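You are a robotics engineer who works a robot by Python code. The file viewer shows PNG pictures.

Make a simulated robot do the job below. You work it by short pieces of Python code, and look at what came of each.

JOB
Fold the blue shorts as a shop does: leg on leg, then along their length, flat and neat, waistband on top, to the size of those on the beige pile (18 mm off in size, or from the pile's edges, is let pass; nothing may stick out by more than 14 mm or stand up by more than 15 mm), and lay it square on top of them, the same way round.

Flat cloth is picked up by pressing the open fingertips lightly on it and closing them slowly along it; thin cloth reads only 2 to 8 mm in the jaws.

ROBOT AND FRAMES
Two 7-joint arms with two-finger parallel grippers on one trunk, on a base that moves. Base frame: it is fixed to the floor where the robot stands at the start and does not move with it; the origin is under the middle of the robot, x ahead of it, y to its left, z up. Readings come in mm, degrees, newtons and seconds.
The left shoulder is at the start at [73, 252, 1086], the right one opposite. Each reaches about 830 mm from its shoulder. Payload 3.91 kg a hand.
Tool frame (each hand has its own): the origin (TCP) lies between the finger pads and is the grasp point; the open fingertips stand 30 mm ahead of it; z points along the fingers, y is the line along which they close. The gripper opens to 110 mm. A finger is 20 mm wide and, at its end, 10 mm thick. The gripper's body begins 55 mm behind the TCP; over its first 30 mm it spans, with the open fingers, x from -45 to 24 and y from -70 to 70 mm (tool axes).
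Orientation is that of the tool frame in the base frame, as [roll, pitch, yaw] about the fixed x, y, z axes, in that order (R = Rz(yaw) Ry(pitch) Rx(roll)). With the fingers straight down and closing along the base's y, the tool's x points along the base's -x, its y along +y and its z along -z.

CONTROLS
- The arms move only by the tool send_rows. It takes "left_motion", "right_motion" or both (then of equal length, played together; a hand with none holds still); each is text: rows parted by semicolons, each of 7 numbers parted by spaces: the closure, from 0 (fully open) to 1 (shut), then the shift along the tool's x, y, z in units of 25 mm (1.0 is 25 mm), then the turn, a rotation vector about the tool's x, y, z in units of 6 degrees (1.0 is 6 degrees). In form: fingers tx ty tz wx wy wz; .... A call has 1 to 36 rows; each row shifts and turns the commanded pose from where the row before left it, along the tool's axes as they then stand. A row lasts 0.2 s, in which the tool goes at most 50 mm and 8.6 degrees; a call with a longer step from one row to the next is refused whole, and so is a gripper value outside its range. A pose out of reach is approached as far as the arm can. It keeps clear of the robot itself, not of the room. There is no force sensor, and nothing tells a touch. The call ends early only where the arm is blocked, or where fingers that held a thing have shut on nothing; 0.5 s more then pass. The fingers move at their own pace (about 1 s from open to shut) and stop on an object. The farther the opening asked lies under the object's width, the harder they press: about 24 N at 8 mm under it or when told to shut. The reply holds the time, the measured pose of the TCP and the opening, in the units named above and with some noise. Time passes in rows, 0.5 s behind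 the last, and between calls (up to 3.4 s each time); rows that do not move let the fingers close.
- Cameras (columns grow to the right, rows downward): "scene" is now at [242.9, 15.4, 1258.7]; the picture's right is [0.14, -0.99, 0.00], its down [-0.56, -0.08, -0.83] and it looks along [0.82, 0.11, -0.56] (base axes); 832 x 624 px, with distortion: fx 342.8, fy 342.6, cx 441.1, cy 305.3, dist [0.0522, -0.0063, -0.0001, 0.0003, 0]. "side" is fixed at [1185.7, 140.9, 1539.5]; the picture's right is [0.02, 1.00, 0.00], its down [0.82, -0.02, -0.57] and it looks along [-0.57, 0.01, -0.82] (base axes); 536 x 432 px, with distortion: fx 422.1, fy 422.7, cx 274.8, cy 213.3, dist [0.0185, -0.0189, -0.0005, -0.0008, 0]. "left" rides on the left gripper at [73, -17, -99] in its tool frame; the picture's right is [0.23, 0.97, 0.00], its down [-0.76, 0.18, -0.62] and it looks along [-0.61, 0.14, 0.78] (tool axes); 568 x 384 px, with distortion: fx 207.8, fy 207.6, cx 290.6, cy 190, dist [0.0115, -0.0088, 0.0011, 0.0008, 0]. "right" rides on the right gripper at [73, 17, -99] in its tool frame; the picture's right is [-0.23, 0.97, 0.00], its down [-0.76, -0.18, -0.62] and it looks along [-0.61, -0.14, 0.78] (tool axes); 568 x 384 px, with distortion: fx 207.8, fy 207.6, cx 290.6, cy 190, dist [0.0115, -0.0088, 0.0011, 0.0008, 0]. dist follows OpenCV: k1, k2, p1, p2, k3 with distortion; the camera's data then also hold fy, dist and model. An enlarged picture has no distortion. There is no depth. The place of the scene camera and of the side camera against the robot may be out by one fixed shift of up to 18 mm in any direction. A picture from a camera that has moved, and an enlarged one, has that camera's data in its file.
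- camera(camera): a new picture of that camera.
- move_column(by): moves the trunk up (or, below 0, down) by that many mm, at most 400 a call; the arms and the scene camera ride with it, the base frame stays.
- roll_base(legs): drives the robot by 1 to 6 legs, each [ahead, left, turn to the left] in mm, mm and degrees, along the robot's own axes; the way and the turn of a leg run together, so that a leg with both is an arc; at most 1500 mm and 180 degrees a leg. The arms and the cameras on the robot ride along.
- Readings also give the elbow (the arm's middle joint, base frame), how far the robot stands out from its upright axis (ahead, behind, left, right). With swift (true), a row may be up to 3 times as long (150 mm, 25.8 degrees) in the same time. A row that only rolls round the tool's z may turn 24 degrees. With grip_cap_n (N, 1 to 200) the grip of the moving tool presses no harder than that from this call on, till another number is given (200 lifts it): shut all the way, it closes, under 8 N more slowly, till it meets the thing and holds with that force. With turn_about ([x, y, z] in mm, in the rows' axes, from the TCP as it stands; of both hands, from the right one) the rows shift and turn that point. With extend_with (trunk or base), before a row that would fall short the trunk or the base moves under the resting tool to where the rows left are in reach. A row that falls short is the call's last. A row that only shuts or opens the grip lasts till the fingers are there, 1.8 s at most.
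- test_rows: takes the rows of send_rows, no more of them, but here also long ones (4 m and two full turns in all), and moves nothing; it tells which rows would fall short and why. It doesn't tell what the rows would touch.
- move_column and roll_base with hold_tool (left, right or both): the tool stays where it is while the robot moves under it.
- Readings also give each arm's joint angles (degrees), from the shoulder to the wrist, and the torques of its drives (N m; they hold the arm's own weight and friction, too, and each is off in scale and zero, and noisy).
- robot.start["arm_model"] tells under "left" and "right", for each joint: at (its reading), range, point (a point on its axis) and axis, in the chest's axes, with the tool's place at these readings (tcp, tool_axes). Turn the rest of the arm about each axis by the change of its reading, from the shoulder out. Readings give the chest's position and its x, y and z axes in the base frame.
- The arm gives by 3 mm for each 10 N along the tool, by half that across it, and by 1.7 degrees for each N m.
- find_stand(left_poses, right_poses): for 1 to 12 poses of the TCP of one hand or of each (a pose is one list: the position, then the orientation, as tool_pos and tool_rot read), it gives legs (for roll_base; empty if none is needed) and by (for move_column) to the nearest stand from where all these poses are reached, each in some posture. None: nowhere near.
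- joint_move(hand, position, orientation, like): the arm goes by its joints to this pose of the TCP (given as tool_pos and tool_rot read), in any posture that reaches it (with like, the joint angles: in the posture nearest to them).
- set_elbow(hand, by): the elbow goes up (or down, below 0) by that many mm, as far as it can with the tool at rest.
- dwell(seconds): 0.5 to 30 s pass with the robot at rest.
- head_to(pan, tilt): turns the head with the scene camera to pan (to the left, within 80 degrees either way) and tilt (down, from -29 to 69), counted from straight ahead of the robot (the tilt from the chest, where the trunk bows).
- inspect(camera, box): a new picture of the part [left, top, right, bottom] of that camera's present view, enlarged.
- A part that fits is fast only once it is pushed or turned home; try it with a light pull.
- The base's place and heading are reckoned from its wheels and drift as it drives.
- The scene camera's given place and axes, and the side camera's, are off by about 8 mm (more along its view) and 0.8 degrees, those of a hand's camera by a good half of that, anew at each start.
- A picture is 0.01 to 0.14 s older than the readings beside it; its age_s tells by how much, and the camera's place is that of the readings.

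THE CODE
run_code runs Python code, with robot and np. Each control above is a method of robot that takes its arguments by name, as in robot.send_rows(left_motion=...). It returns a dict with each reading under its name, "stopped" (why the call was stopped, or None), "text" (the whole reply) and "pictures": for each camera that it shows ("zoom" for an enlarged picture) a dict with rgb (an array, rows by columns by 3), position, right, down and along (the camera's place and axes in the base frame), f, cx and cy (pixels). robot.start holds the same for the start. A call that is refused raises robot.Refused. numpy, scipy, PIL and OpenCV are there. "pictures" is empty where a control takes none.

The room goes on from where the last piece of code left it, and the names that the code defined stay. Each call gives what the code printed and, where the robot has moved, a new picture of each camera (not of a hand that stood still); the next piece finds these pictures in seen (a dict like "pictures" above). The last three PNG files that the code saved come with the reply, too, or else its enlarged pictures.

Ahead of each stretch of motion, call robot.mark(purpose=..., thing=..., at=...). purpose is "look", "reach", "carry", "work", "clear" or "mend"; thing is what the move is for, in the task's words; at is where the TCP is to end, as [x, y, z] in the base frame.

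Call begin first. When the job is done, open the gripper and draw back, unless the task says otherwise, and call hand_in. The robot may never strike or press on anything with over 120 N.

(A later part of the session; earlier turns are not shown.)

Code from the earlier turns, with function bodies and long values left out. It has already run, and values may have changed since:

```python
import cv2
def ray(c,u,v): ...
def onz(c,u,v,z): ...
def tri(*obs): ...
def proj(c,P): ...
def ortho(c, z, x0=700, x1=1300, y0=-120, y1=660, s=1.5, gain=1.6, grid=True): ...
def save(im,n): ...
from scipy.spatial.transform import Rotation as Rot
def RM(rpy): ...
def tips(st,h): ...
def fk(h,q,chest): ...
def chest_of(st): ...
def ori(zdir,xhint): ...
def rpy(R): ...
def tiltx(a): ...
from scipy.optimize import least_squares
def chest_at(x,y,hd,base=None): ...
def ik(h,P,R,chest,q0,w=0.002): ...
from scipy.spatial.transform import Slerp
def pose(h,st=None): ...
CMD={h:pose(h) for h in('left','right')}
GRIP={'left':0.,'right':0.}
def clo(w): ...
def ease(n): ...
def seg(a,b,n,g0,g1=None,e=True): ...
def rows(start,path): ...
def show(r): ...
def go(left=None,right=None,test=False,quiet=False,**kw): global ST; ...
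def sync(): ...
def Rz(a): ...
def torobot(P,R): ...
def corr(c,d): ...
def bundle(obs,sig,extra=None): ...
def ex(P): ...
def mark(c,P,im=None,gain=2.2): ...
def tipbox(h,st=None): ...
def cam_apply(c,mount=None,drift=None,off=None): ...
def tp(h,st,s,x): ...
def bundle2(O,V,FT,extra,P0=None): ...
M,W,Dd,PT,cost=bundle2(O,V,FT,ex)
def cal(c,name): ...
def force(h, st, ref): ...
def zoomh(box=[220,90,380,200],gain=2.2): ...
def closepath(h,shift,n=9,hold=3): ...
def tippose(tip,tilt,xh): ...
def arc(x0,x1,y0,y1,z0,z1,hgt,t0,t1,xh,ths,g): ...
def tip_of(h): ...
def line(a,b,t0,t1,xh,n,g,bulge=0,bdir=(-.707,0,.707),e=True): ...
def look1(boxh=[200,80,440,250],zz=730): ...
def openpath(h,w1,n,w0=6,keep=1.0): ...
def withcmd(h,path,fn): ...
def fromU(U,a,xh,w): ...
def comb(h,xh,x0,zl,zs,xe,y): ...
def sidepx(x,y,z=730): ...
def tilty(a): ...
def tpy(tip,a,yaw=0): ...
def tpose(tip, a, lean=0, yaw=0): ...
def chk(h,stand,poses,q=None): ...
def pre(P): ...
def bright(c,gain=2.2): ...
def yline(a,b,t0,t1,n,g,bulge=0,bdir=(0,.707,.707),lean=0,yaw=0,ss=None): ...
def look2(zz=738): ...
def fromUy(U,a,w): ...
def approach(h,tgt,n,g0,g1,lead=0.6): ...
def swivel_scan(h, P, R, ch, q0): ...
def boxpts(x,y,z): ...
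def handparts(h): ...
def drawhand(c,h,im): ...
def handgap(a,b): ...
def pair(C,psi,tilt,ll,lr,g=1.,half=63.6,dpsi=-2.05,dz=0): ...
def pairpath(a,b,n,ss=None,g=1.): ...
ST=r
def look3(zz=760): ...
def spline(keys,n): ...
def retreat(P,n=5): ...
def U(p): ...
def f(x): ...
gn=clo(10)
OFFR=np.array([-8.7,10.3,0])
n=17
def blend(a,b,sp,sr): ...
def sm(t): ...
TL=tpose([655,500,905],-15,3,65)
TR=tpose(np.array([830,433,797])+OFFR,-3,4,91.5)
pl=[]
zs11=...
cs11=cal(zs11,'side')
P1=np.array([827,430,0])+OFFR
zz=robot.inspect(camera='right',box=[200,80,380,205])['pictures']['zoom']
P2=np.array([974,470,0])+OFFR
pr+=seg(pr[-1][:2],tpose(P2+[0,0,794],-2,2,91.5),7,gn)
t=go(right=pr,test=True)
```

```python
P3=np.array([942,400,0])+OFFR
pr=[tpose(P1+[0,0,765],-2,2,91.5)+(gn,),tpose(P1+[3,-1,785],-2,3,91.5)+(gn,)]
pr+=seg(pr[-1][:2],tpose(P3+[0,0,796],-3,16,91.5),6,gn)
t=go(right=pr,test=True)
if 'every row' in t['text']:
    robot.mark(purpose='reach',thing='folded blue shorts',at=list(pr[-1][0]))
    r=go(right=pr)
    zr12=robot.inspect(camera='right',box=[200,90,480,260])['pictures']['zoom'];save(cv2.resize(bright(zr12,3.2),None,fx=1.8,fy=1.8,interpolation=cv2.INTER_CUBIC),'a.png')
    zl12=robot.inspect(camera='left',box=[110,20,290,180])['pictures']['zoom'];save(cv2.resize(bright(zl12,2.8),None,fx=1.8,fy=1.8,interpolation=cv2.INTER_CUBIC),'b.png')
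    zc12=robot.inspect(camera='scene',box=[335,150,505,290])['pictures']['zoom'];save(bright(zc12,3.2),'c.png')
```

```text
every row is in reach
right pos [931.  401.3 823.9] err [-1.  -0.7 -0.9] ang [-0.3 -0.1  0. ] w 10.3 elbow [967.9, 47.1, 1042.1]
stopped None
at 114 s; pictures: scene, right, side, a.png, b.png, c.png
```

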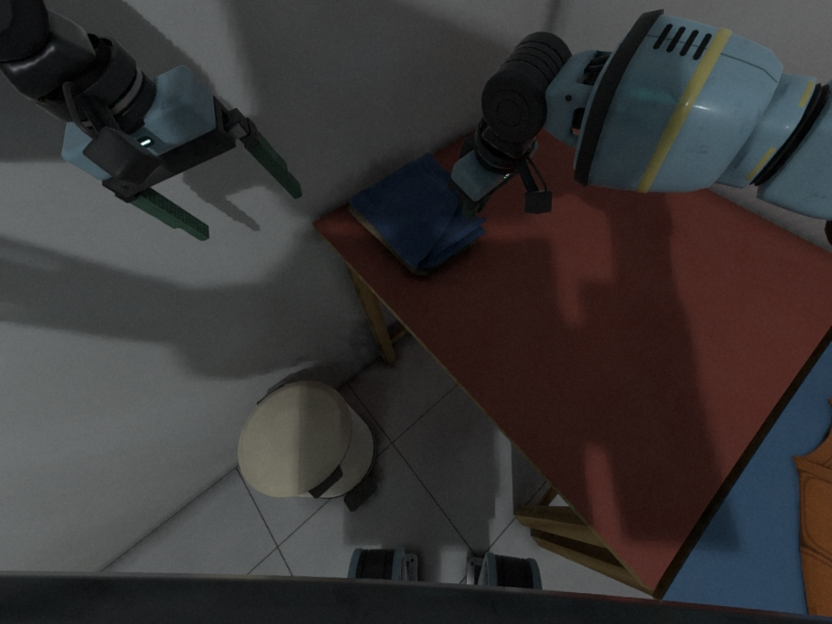

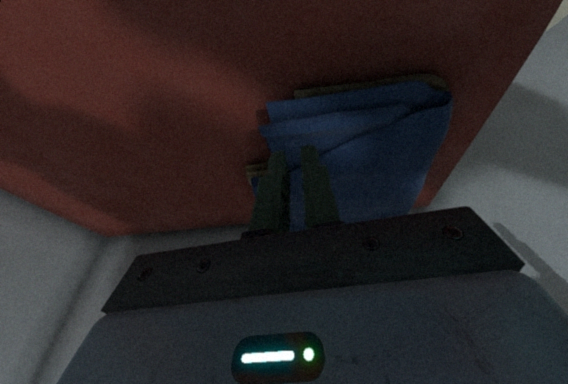

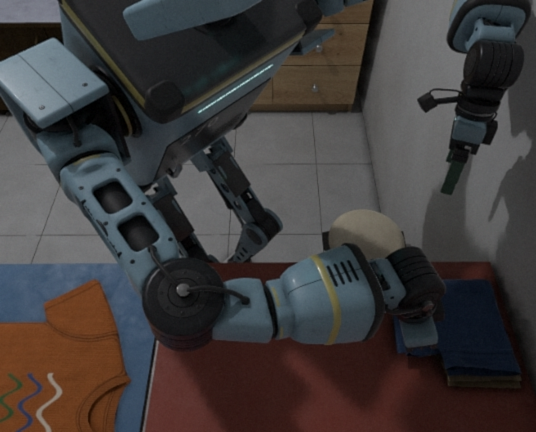

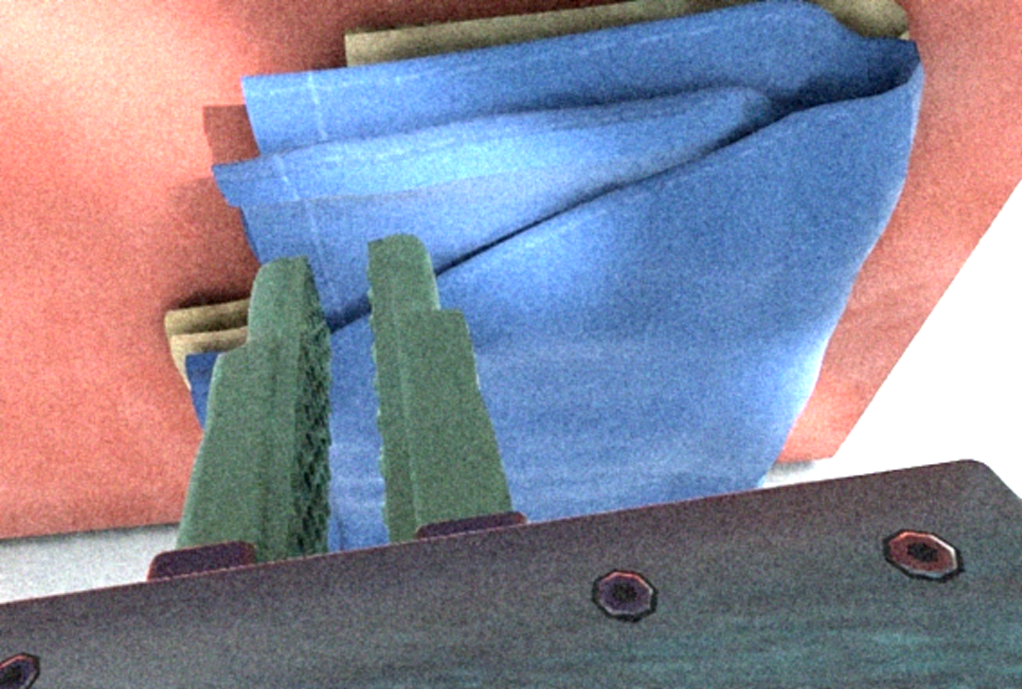

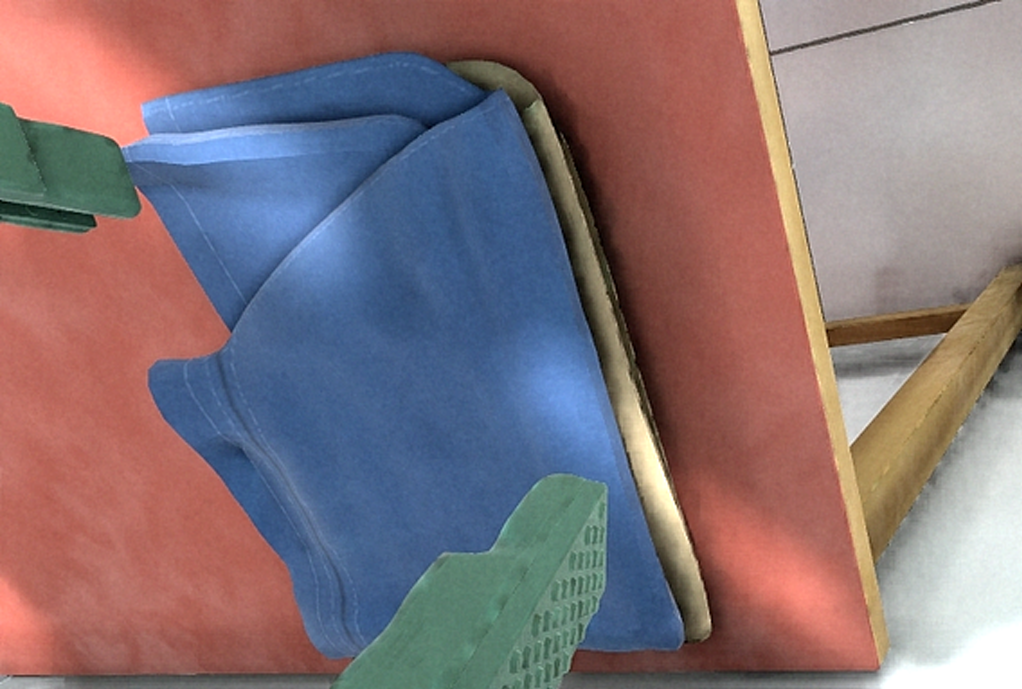

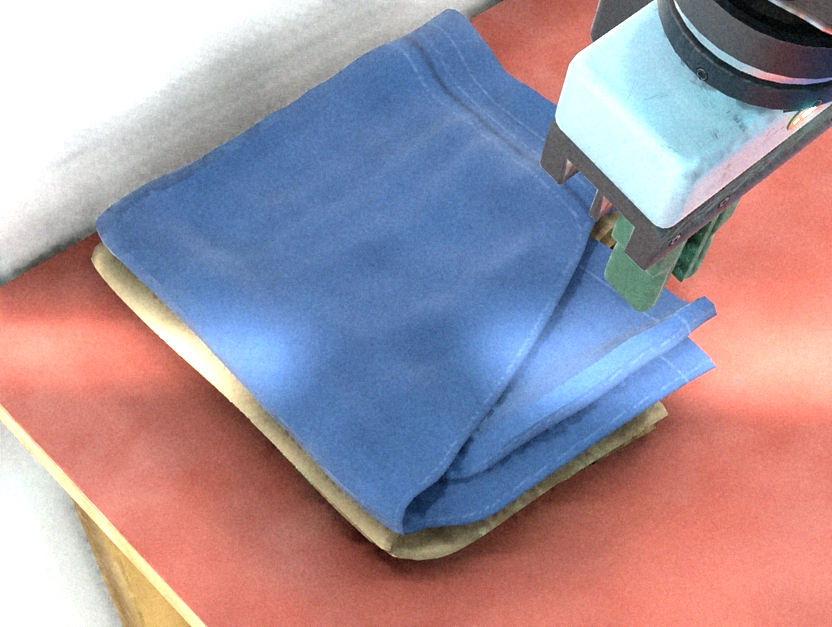

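```python
P3=np.array([942,397,0])+OFFR
robot.mark(purpose='work',thing='folded blue shorts',at=list(P3+[0,0,782]))
pr=seg(CMD['right'],tpose(P3+[0,0,760],-2,12,91.5),4,gn)+[tpose(P3+[0,0,z_],-2,12,91.5)+(gn,) for z_ in(754,751,751,765,785,798)]
t=go(right=pr,test=True)
if 'every row' in t['text']:
    r=go(right=pr)
    zr13=robot.inspect(camera='right',box=[200,90,480,260])['pictures']['zoom'];save(cv2.resize(bright(zr13,3.2),None,fx=1.8,fy=1.8,interpolation=cv2.INTER_CUBIC),'a.png')
    zl13=robot.inspect(camera='left',box=[110,20,290,180])['pictures']['zoom'];save(cv2.resize(bright(zl13,2.8),None,fx=1.8,fy=1.8,interpolation=cv2.INTER_CUBIC),'b.png')
    zc13=robot.inspect(camera='scene',box=[335,150,505,290])['pictures']['zoom'];save(bright(zc13,3.2),'c.png')
```

```text
every row is in reach
right pos [931.6 401.2 826.2] err [-0.8  0.2 -1.1] ang [-0.1  0.2  0.1] w 10.3 elbow [961.0, 57.1, 1045.0]
stopped None
at 117 s; pictures: scene, right, side, a.png, b.png, c.png
```

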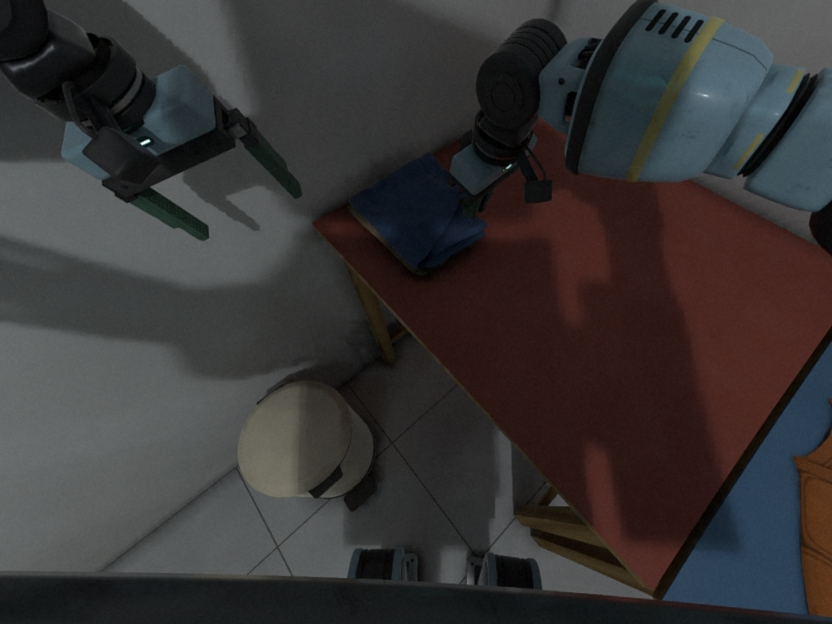

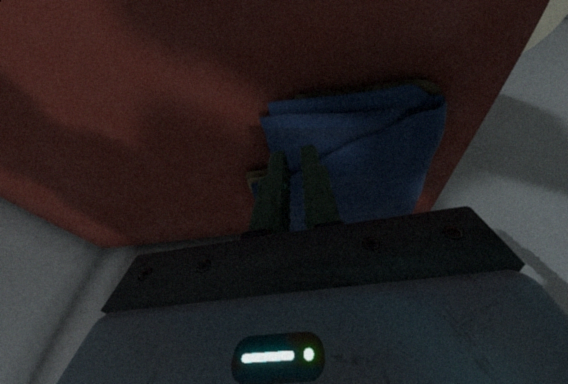

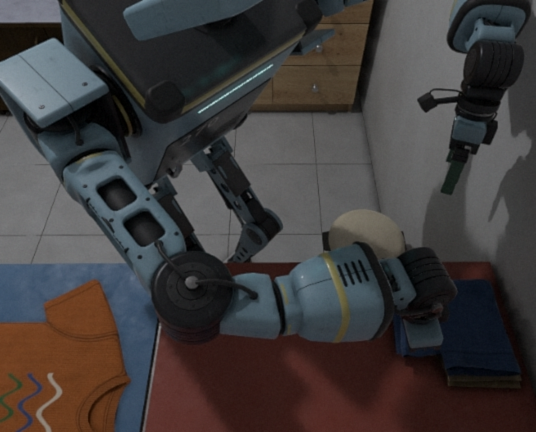

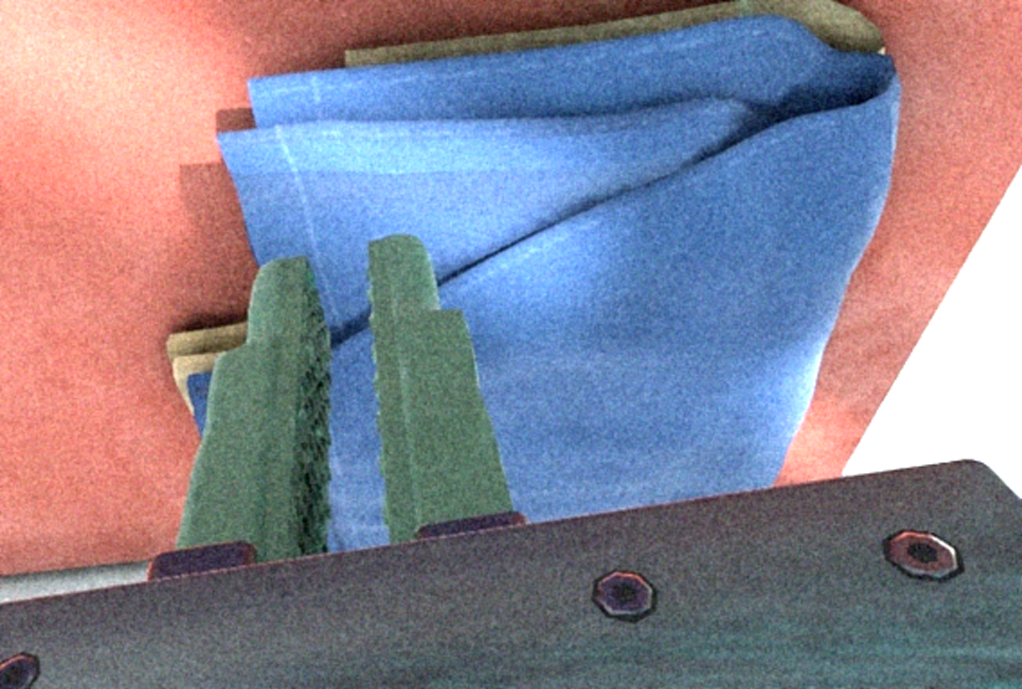

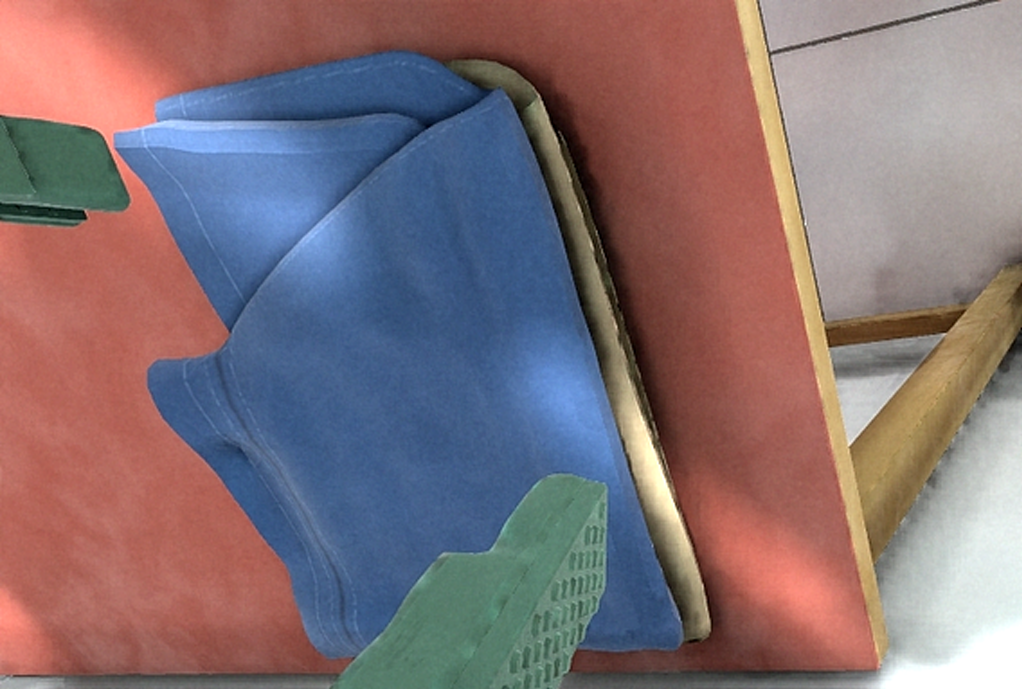

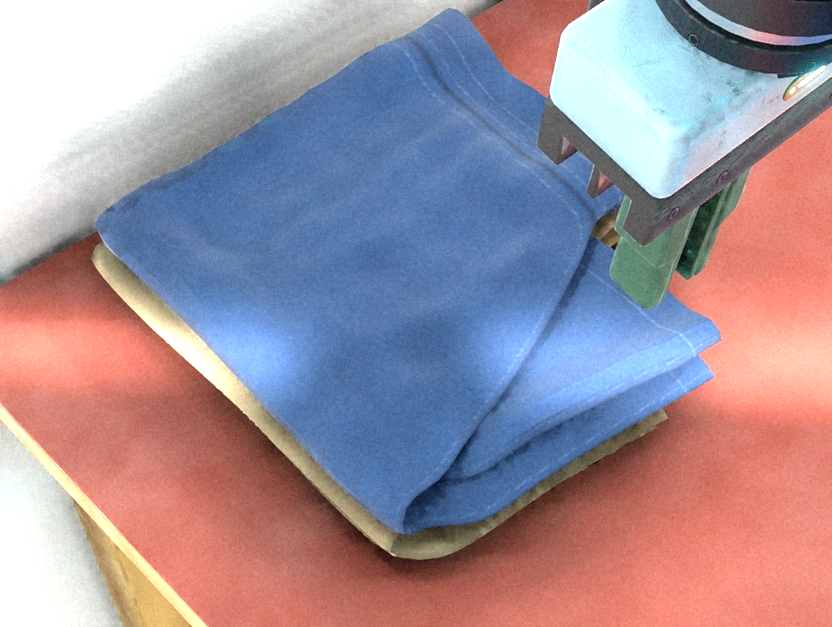

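```python
zs13=robot.inspect(camera='side',box=[382,270,530,395])['pictures']['zoom'];cs=cal(zs13,'side')
save(cv2.resize(bright(zs13,2.6),None,fx=1.8,fy=1.8,interpolation=cv2.INTER_CUBIC),'c.png')
def fitcam(c,name,known,sig=(8,.6)):
    def f(x): return np.r_[np.concatenate([proj(cam_apply(c,M[name],None,x),P)[0]-uv for uv,P in known])/2,x[:3]/sig[0],x[3:]/sig[1]]
    s=least_squares(f,np.zeros(6));print(name,s.x,s.fun[:2*len(known)]*2);return cam_apply(c,M[name],None,s.x)
cl=fitcam(zl13,'left',[(U((537,101)),PT['p_fc']),(U((884,668)),PT['t_nl']),(U((163,375-10)),np.array([988.2,452.8,768.4]))])
cc=fitcam(zc13,'scene',[((667,411),PT['p_h2']),((392,549),PT['p_fc'])],(4,.3))
def curve_h(c1,pts1,c2,pts2):
    from scipy.interpolate import interp1d
    p2=np.array(pts2,float);t=np.r_[0,np.cumsum(np.linalg.norm(np.diff(p2,axis=0),axis=1))];D2=interp1d(t,p2,axis=0)(np.linspace(0,t[-1],300))
    for p in pts1:
        zs_=np.arange(740,795,.5);P=np.array([onz(c1,*p,z_) for z_ in zs_]);d=np.linalg.norm(proj(c2,P)[:,None]-D2[None],axis=2).min(1)
        print('  ',P[d.argmin()],round(d.min(),1))
print('waistband top edge')
curve_h(cs,[U(p) for p in[(422,625),(460,609),(500,603),(560,607),(620,617),(700,621),(780,627),(850,637),(880,645)]],cl,[U(p) for p in[(160,361),(148,372),(149,390),(165,419),(200,455),(240,502),(280,556),(293,590),(300,615),(312,645),(330,658)]])
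print('waist seam')
curve_h(cs,[U(p) for p in[(420,523),(480,516),(540,521),(620,525),(700,527),(780,521),(835,523)]],cl,[U(p) for p in[(217,358),(222,385),(243,425),(285,480),(315,520),(340,565),(352,600),(358,630)]])
print('outer edge of top layer')
curve_h(cc,[(404,520),(410,500),(440,480),(480,425),(530,345),(570,280),(594,228)],cl,[U(p) for p in[(505,90),(490,95),(470,110),(425,130),(380,168),(320,222),(270,280),(238,322),(228,345)]])
print('B hem',tri((cc,720,330),(cl,*U((115,137)))),'A hem',tri((cc,714,376),(cl,*U((156,101)))))
```

```text
left [13.1 -4.3 -2.5  0.1  0.6  0. ] [-2.1 -0.4 -0.3  1.6  2.3 -1. ]
scene [ 5.4  1.3  0.1  0.1  0.2 -0.6] [ 1.2  5.4 -0.9 -5.5]
waistband top edge
   [989.  451.3 769.5] 0.5
   [987.8 458.5 780.5] 0.3
   [986.9 469.3 782. ] 0.3
   [987.2 487.5 777.5] 0.3
   [989.2 505.4 773. ] 0.2
   [990.2 528.8 770. ] 0.1
   [993.  549.2 772.5] 0.1
   [996.7 566.5 774.5] 0.4
   [998.4 575.4 772. ] 0.1
waist seam
   [961.5 457.4 771. ] 0.2
   [961.  473.5 774.5] 0.2
   [962.2 491.2 772. ] 0.4
   [962.8 515.5 768. ] 0.3
   [963.8 538.3 767.5] 0.2
   [964.5 558.4 773.5] 0.3
   [966.7 571.2 778. ] 10.3
outer edge of top layer
   [818.2 402.2 756. ] 0.3
   [823.4 404.6 760.5] 0.4
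   [838.3 405.8 757.5] 0.4
   [863.7 412.6 760.5] 0.3
   [900.2 425.3 764.5] 0.2
   [933.6 438.6 764.5] 0.4
   [958.6 451.1 765.5] 0.7
B hem (array([961.6, 386.4, 759.1]), [0.7, 0.7]) A hem (array([952.6, 379.1, 746. ]), [0.2, 0.2])
at 117 s; pictures: c.png
```

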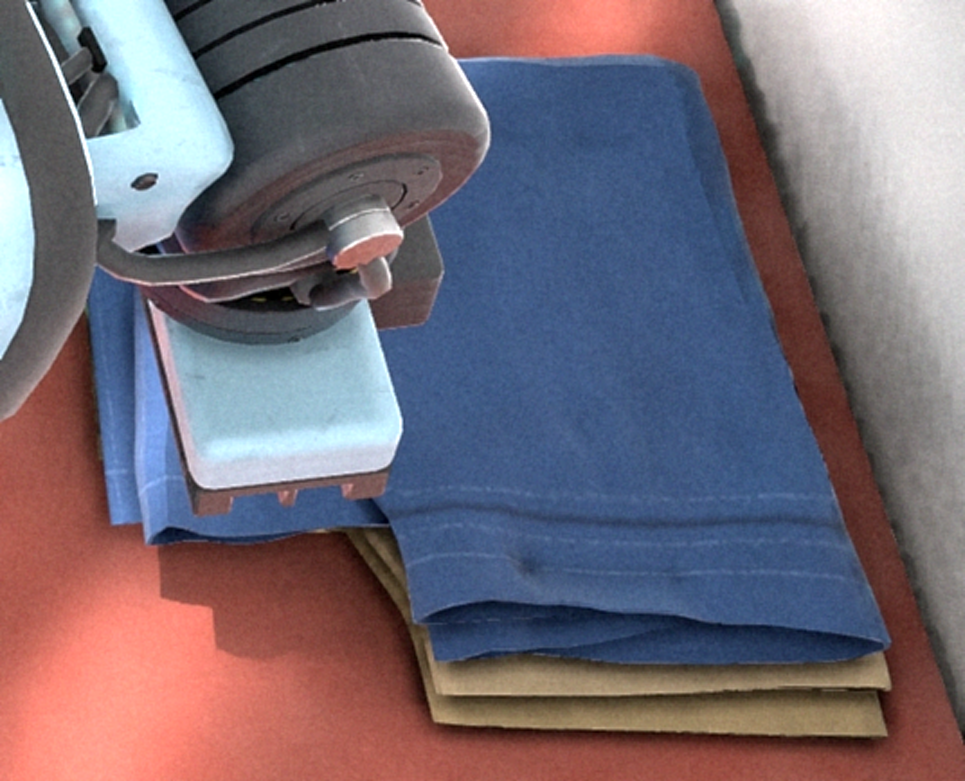

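```python
cr=cal(zr13,'right')
print('B hem by right cam',onz(cr,*U((217,133)),761),'A hem',onz(cr,*U((249,78)),749),'B waist',onz(cr,*U((189,375)),751),'pile waist',onz(cr,*U((172,358)),746))
for ln in(16,20,24,28,32):
    P2=np.array([975,472,0])+OFFR
    p=seg(CMD['right'],tpose(P2+[0,0,798],-3,ln,91.5),5,gn)+[tpose(P2+[0,0,z_],-3,ln,91.5)+(gn,) for z_ in(775,754)]
    print(ln,robot.test_rows(right_motion=rows(CMD['right'],p))['text'][:130])
```

```text
B hem by right cam [956.1 390.6 761. ] A hem [948.5 386.2 749. ] B waist [992.3 472.9 751. ] pile waist [997.1 469.5 746. ]
16 every row is in reach
20 every row is in reach
24 every row is in reach
28 every row is in reach
32 every row is in reach
at 117 s; pictures: scene, side
```

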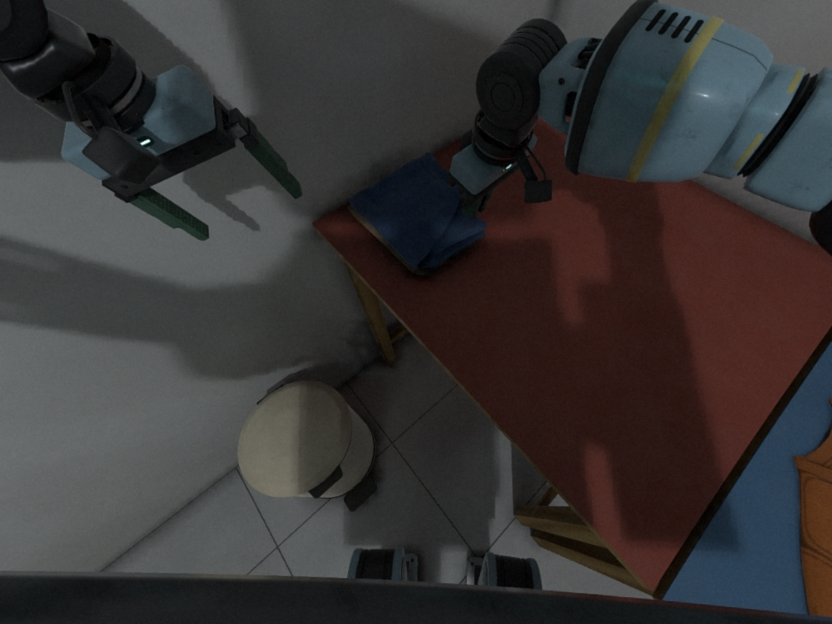

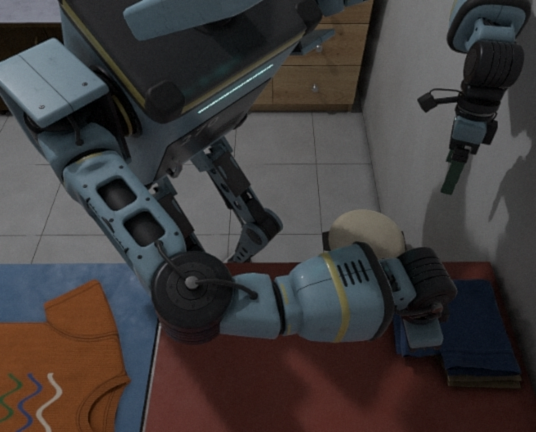

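```python
P2=np.array([976,472,0])+np.array([-4,7,0])
robot.mark(purpose='work',thing='waistband of the blue shorts',at=list(P2+[0,-8,782]))
pr=seg(CMD['right'],tpose(P2+[0,0,797],-3,16,91.5),5,gn)+[tpose(P2+[0,0,z_],-3,16,91.5)+(gn,) for z_ in(783,769,759,753,753,753,765,785)]
pr+=seg(pr[-1][:2],tpose(P2+[-5,-85,815],-3,16,91.5),5,gn)
t=go(right=pr,test=True)
if 'every row' in t['text']:
    r=go(right=pr)
    zr14=robot.inspect(camera='right',box=[240,90,520,260])['pictures']['zoom'];save(cv2.resize(bright(zr14,3.2),None,fx=1.8,fy=1.8,interpolation=cv2.INTER_CUBIC),'a.png')
    zl14=robot.inspect(camera='left',box=[110,20,290,180])['pictures']['zoom'];save(cv2.resize(bright(zl14,2.8),None,fx=1.8,fy=1.8,interpolation=cv2.INTER_CUBIC),'b.png')
    zs14=robot.inspect(camera='side',box=[382,270,530,395])['pictures']['zoom'];save(cv2.resize(bright(zs14,2.6),None,fx=1.8,fy=1.8,interpolation=cv2.INTER_CUBIC),'c.png')
```

```text
every row is in reach
right pos [965.1 385.6 843.2] err [-0.6 -0.1 -0.6] ang [-0.2  0.   0.1] w 10.3 elbow [983.0, 27.1, 1054.9]
stopped None
at 121 s; pictures: scene, right, side, a.png, b.png, c.png
```

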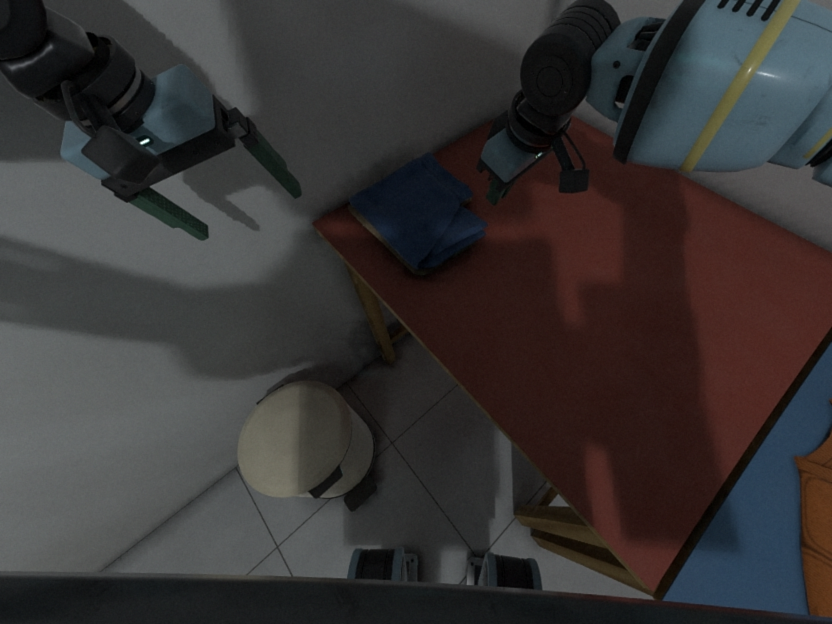

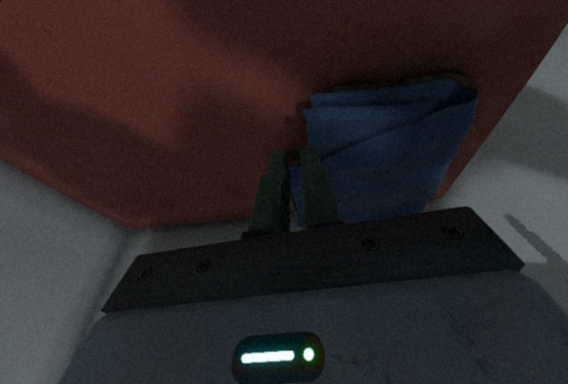

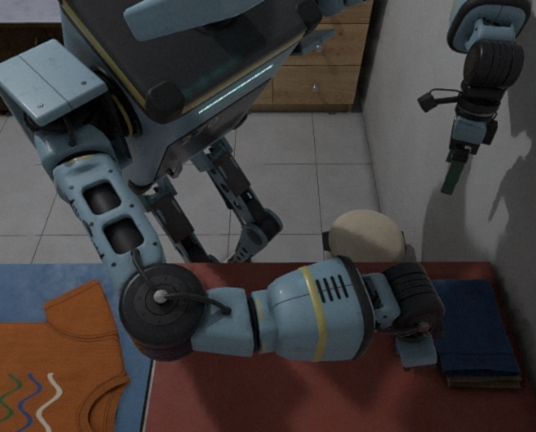

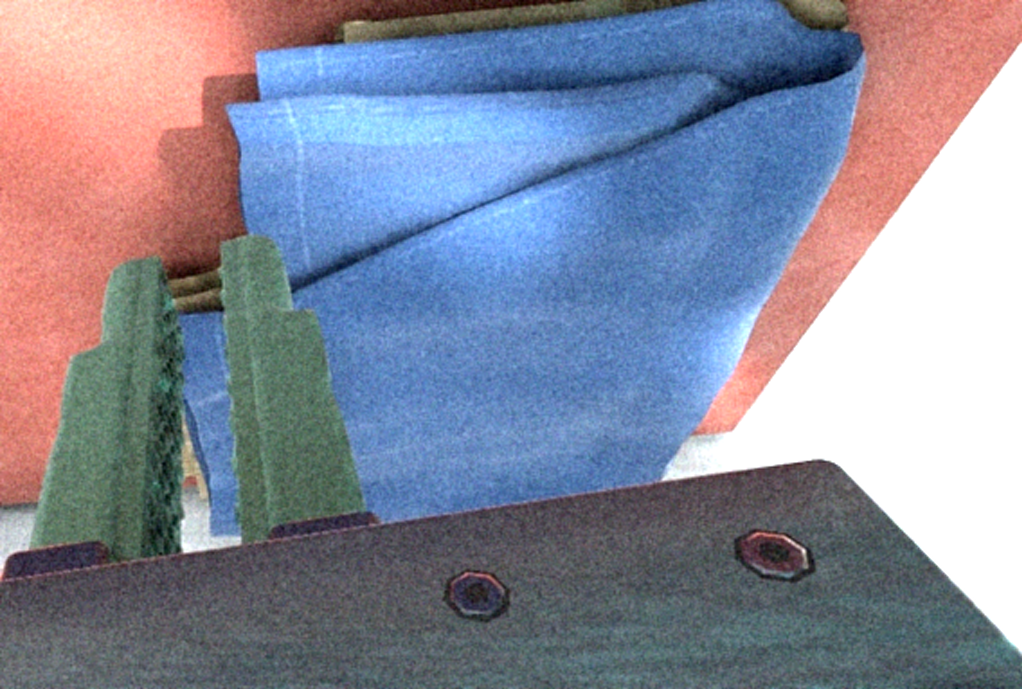

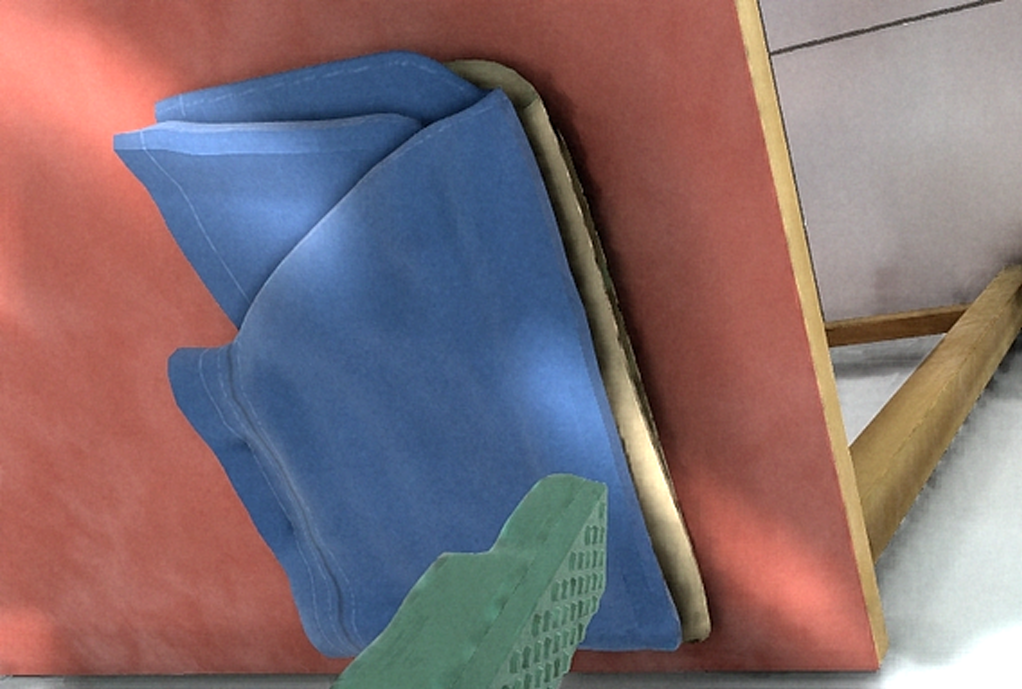

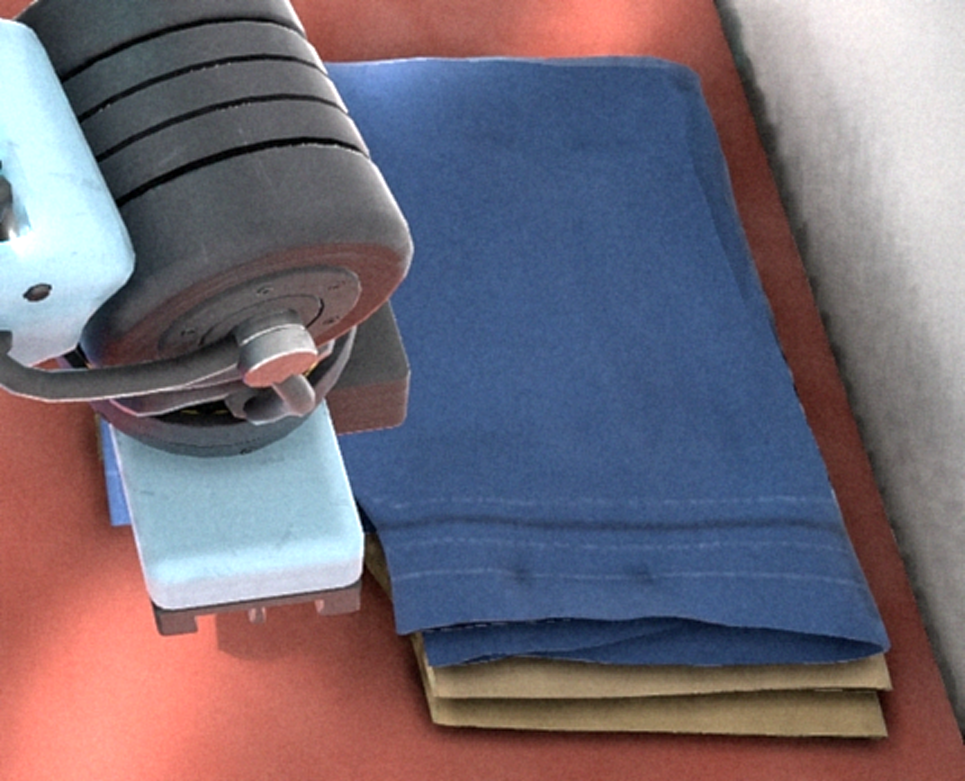

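```python
print(ST['time_s'],pose('right')[0],CMD['right'][0])
cs=cal(zs14,'side')
d_l=dict(cl);  # same left camera pose and box as before
print('waistband top edge')
curve_h(cs,[U(p) for p in[(398,633),(440,626),(500,621),(560,620),(620,617),(700,619),(780,627),(850,637),(880,645)]],cl,[U(p) for p in[(178,349),(169,360),(169,380),(177,405),(200,440),(235,495),(262,540),(285,575),(298,612),(310,643),(328,658)]])
print('waist seam')
curve_h(cs,[U(p) for p in[(400,527),(480,519),(540,523),(620,526),(700,527),(780,522)]],cl,[U(p) for p in[(230,346),(230,380),(245,420),(280,475),(305,515),(335,560),(348,595),(355,630)]])
zc14=robot.inspect(camera='scene',box=[335,140,505,285])['pictures']['zoom'];save(bright(zc14,3.2),'c.png')
zc14b=robot.inspect(camera='scene',box=[410,145,490,215])['pictures']['zoom'];save(bright(zc14b,3.2),'b.png')
```

```text
120.8 [965.1 385.6 843.2] [965.7 385.7 843.8]
waistband top edge
   [988.6 447.8 760. ] 3.0
   [989.4 456.3 769.5] 0.4
   [989.4 471.8 773. ] 0.4
   [989.6 488.5 773. ] 0.2
   [989.2 505.4 773. ] 0.3
   [990.4 527.4 773. ] 0.4
   [993.1 548.9 773. ] 0.4
   [996.8 566.2 775. ] 0.3
   [998.5 575.2 772.5] 0.2
waist seam
   [960.6 454.1 764.5] 0.1
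   [961.3 474.1 772.5] 0.1
   [962.5 491.5 771. ] 0.4
   [963.5 514.7 769.5] 0.4
   [964.1 537.8 768.5] 0.2
   [964.9 558.1 774. ] 0.4
at 121 s; pictures: c.png, b.png
```

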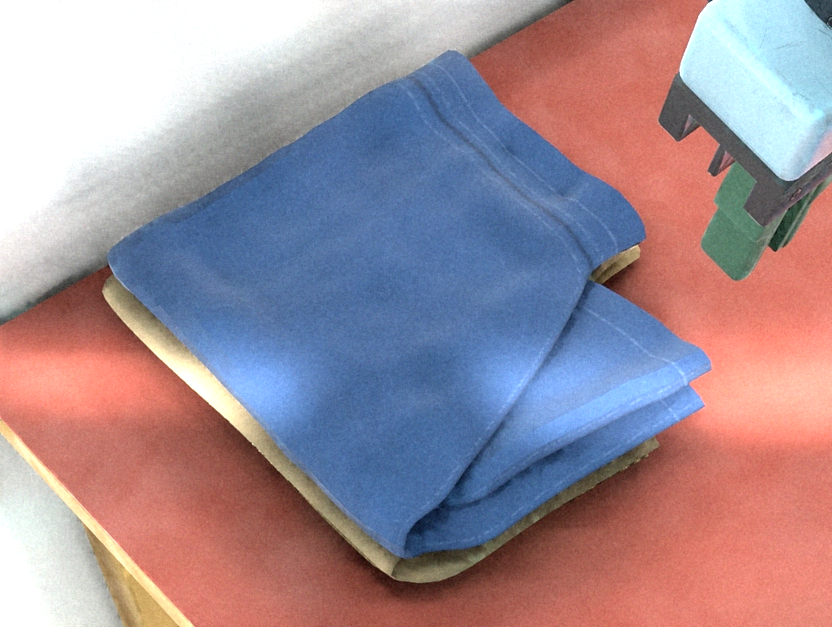

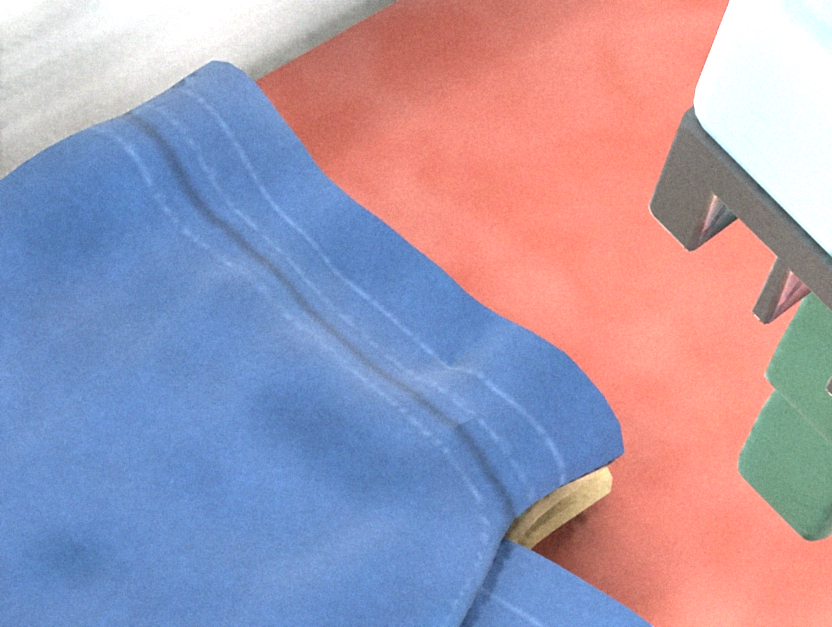

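```python
# express the new head-camera zoom through the earlier pile views (same stand, same head pose)
cc0=fitcam(zc14,'scene',[((657,441),PT['p_h2']),((392,572),PT['p_fc']),((641,251),PT['p_wi'])],(4,.3))
def same(cfit,zoom):
    c=dict(cfit);c.update({k:zoom[k] for k in('f','cx','cy','rgb')});return c
ccb=same(cc0,zc14b)
print('top edge');curve_h(cs,[U(p) for p in[(398,633),(440,626),(500,621),(560,620),(620,617),(700,619),(780,627),(850,637),(880,645)]],ccb,[(623,455),(618,425),(590,383),(563,351),(520,325),(478,303),(420,253),(370,210),(325,176),(290,128),(262,88),(235,66),(216,61)])
print('seam');curve_h(cs,[U(p) for p in[(400,527),(480,519),(540,523),(620,526),(700,527),(780,522),(820,522)]],ccb,[(514,502),(495,468),(462,432),(400,385),(340,335),(280,275),(215,218),(175,165),(150,127),(130,114)])
print('pile waist edge check',tri((cs,*U((437,697))),(ccb,612,478)))
print('outer edge');curve_h(cc0,[(410,524),(445,497),(480,450),(530,375),(570,312),(590,275)],cl,[U(p) for p in[(503,90),(490,95),(470,110),(425,130),(380,168),(320,222),(270,280),(240,325),(232,345)]])
print('corners: ear',tri((cc0,108,255),(cl,*U((678,645))),(cs,*U((697,75)))),'waist fold end',tri((ccb,205,63),(cs,*U((888,648)))))
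```

```text
scene [ 2.4 -3.2  3.5  0.2 -0.2 -0.3] [ 1.8  8.2  0.4 -3.5 -1.9 -4.9]
top edge
   [989.3 446.7 763. ] 12.2
   [989.8 455.7 771. ] 0.8
   [990.1 470.5 776. ] 1.3
   [989.8 488.1 774. ] 1.1
   [989.6 504.7 774.5] 1.0
   [991.  526.2 775.5] 1.3
   [993.7 547.6 775.5] 0.5
   [997.5 564.6 778. ] 0.9
   [999.5 572.9 776.5] 0.6
seam
   [961.5 452.9 767.5] 0.3
   [961.7 473.5 774. ] 1.1
   [962.9 490.8 772.5] 0.8
   [964.5 513.  773. ] 1.1
   [965.8 534.7 774.5] 0.9
   [966.6 554.8 780. ] 1.0
   [967.7 564.3 783. ] 0.7
pile waist edge check (array([1001.7,  462. ,  740.7]), [0.0, 0.0])
outer edge
   [823.6 405.1 761.5] 0.4
   [841.7 406.4 760.5] 0.2
   [865.5 413.6 761.5] 0.4
   [902.9 426.2 764.5] 0.4
   [937.9 440.4 763.5] 0.2
   [959.1 450.8 762. ] 0.2
corners: ear (array([821.1, 585.3, 763.6]), [2.9, 2.2, 1.2]) waist fold end (array([998.3, 579.8, 773.2]), [2.9, 2.9])
at 121 s; pictures: none, as the robot has not moved
```

```python
for p in[(112,250),(130,235),(170,210),(215,190),(265,160),(300,130),(340,107),(375,87),(405,77),(430,61),(447,51)]:
    o,d=ray(cc0,*p);print((o+d*(579-o[1])/d[1]),end=' ')
print()
print([onz(cs,*U(p),770) for p in[(697,75),(720,150),(745,230),(770,310),(795,385),(820,440),(835,495),(888,648)]])
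OFFL=np.array([-6,3.6,0]);gs=clo(4)
for tl_,ln in((-26,5),(-30,5),(-34,5)):
    P=np.array([984,570,0])+OFFL
    p=seg(CMD['left'],tpose(P+[0,0,805],tl_,ln,91.5),14,0,gs)+[tpose(P+[0,0,z_],tl_,ln,91.5)+(gs,) for z_ in(780,757)]
    print(tl_,robot.test_rows(left_motion=rows(CMD['left'],p))['text'][:150])
    print(ik('left',*p[-1][:2],chest_of(ST),[128,2,-106,36,103,-58,82]))
```

```text
[818.9 579.  774.6] [828.1 579.  776.7] [847.8 579.  777.5] [869.8 579.  774.8] [895.6 579.  775.3] [914.7 579.  779.8] [936.2 579.  779.8] [955.4 579.  779.7] [971.9 579.  776.3] [986.2 579.  777. ] [996.  579.  777.1] 
[array([825.3, 581. , 770. ]), array([850.6, 580. , 770. ]), array([876.7, 579.2, 770. ]), array([901.8, 578.3, 770. ]), array([924.6, 578. , 770. ]), array([940.8, 579.7, 770. ]), array([956.6, 578.5, 770. ]), array([998.8, 578.5, 770. ])]
-26 left hand would fall short: row 15, 16 (row 15: the arm is stretched; short by 16.0 mm and 0.0 degrees; the last pose is in reach with the trunk moved
(array([ 109.7,   -7.1, -100.7,   10.8,  104.9,  -51.2,   62.3]), np.float64(8.892916166886494), array([ 619.5,  383.7, 1017.7]))
-30 every row is in reach
(array([ 109.1,   -5.7, -101. ,   12.3,  107.5,  -47.6,   61.1]), np.float64(0.24204452428606485), array([ 614.4,  390.1, 1014.3]))
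-34 every row is in reach
(array([ 110.4,    3. , -103.6,   29.6,  104. ,  -40.2,   71. ]), np.float64(0.007194692644111175), array([ 583.6,  430.5, 1019.2]))
at 121 s; pictures: scene, side
```

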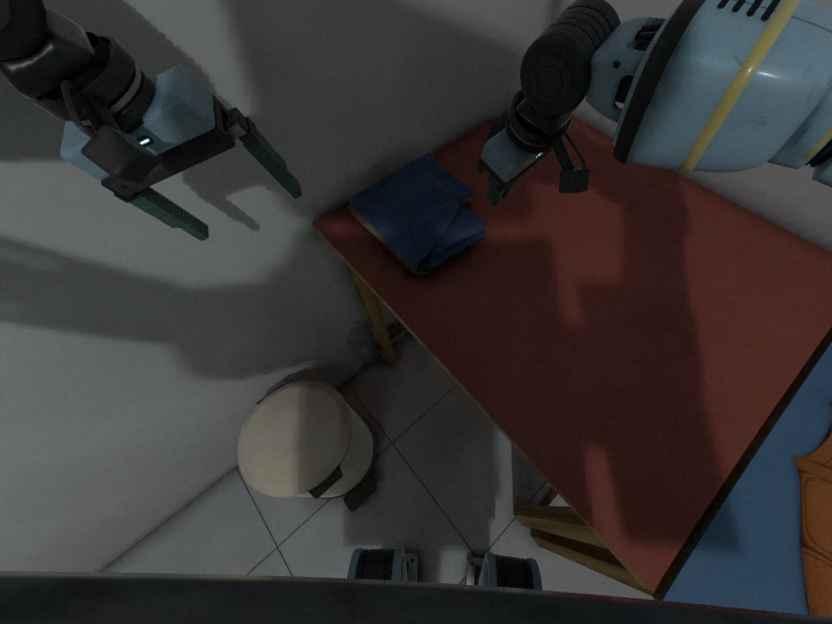

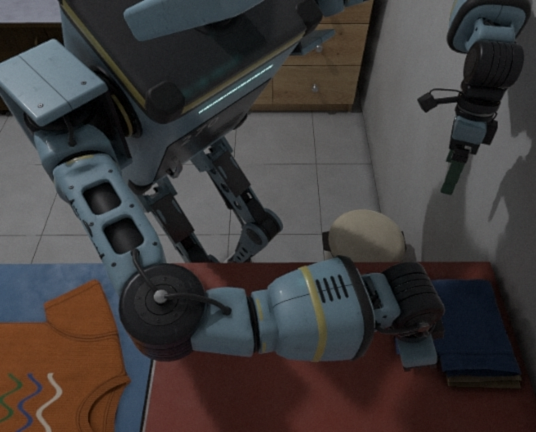

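```python
def LP(x,z_,y=570): return tpose(np.array([x,y,z_])+OFFL,-34,5,91.5)+(gs,)
n=14
pl=seg(CMD['left'],LP(853,798)[:2],n,0,gs)
TRp=tpose([890,130,880],-5,3,50)
pr=seg(CMD['right'],TRp,n+4,gn,0.)
pl+=[LP(853,z_) for z_ in(783,770,762,758)]
print([round(handgap(a,b)) for a,b in zip(pl,pr)])
print('max y of hand',max((p+np.vstack(list(handparts('left').values()))@R.T)[:,1].max() for p,R,_ in pl))
t=go(pl,pr,test=True)
if 'every row' in t['text']:
    robot.mark(purpose='work',thing='folded blue shorts',at=list(pl[-1][0]))
    r=go(pl,pr)
    zz=robot.inspect(camera='side',box=[382,270,530,395])['pictures']['zoom'];save(cv2.resize(bright(zz,2.6),None,fx=1.8,fy=1.8,interpolation=cv2.INTER_CUBIC),'c.png')
    zz=robot.inspect(camera='left',box=[150,60,390,225])['pictures']['zoom'];save(cv2.resize(bright(zz,3),None,fx=1.6,fy=1.6,interpolation=cv2.INTER_CUBIC),'b.png')
```

```text
[252, 243, 235, 228, 223, 223, 214, 208, 206, 210, 218, 229, 241, 254, 267, 280, 290, 298]
max y of hand 610.0363228321885
every row is in reach
left pos [831.2 570.2 783.2] err [ 0.8 -0.3  0.4] ang [-0.  -0.2 -0.1] w 3.8 elbow [449.1, 523.9, 1073.9]
right pos [886.4 129.8 909.7] err [-0.6 -0.7 -0.1] ang [-0.2 -0.1  0. ] w 109.8 elbow [1034.1, -126.1, 1100.0]
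stopped None
at 125 s; pictures: scene, right, left, side, c.png, b.png
```

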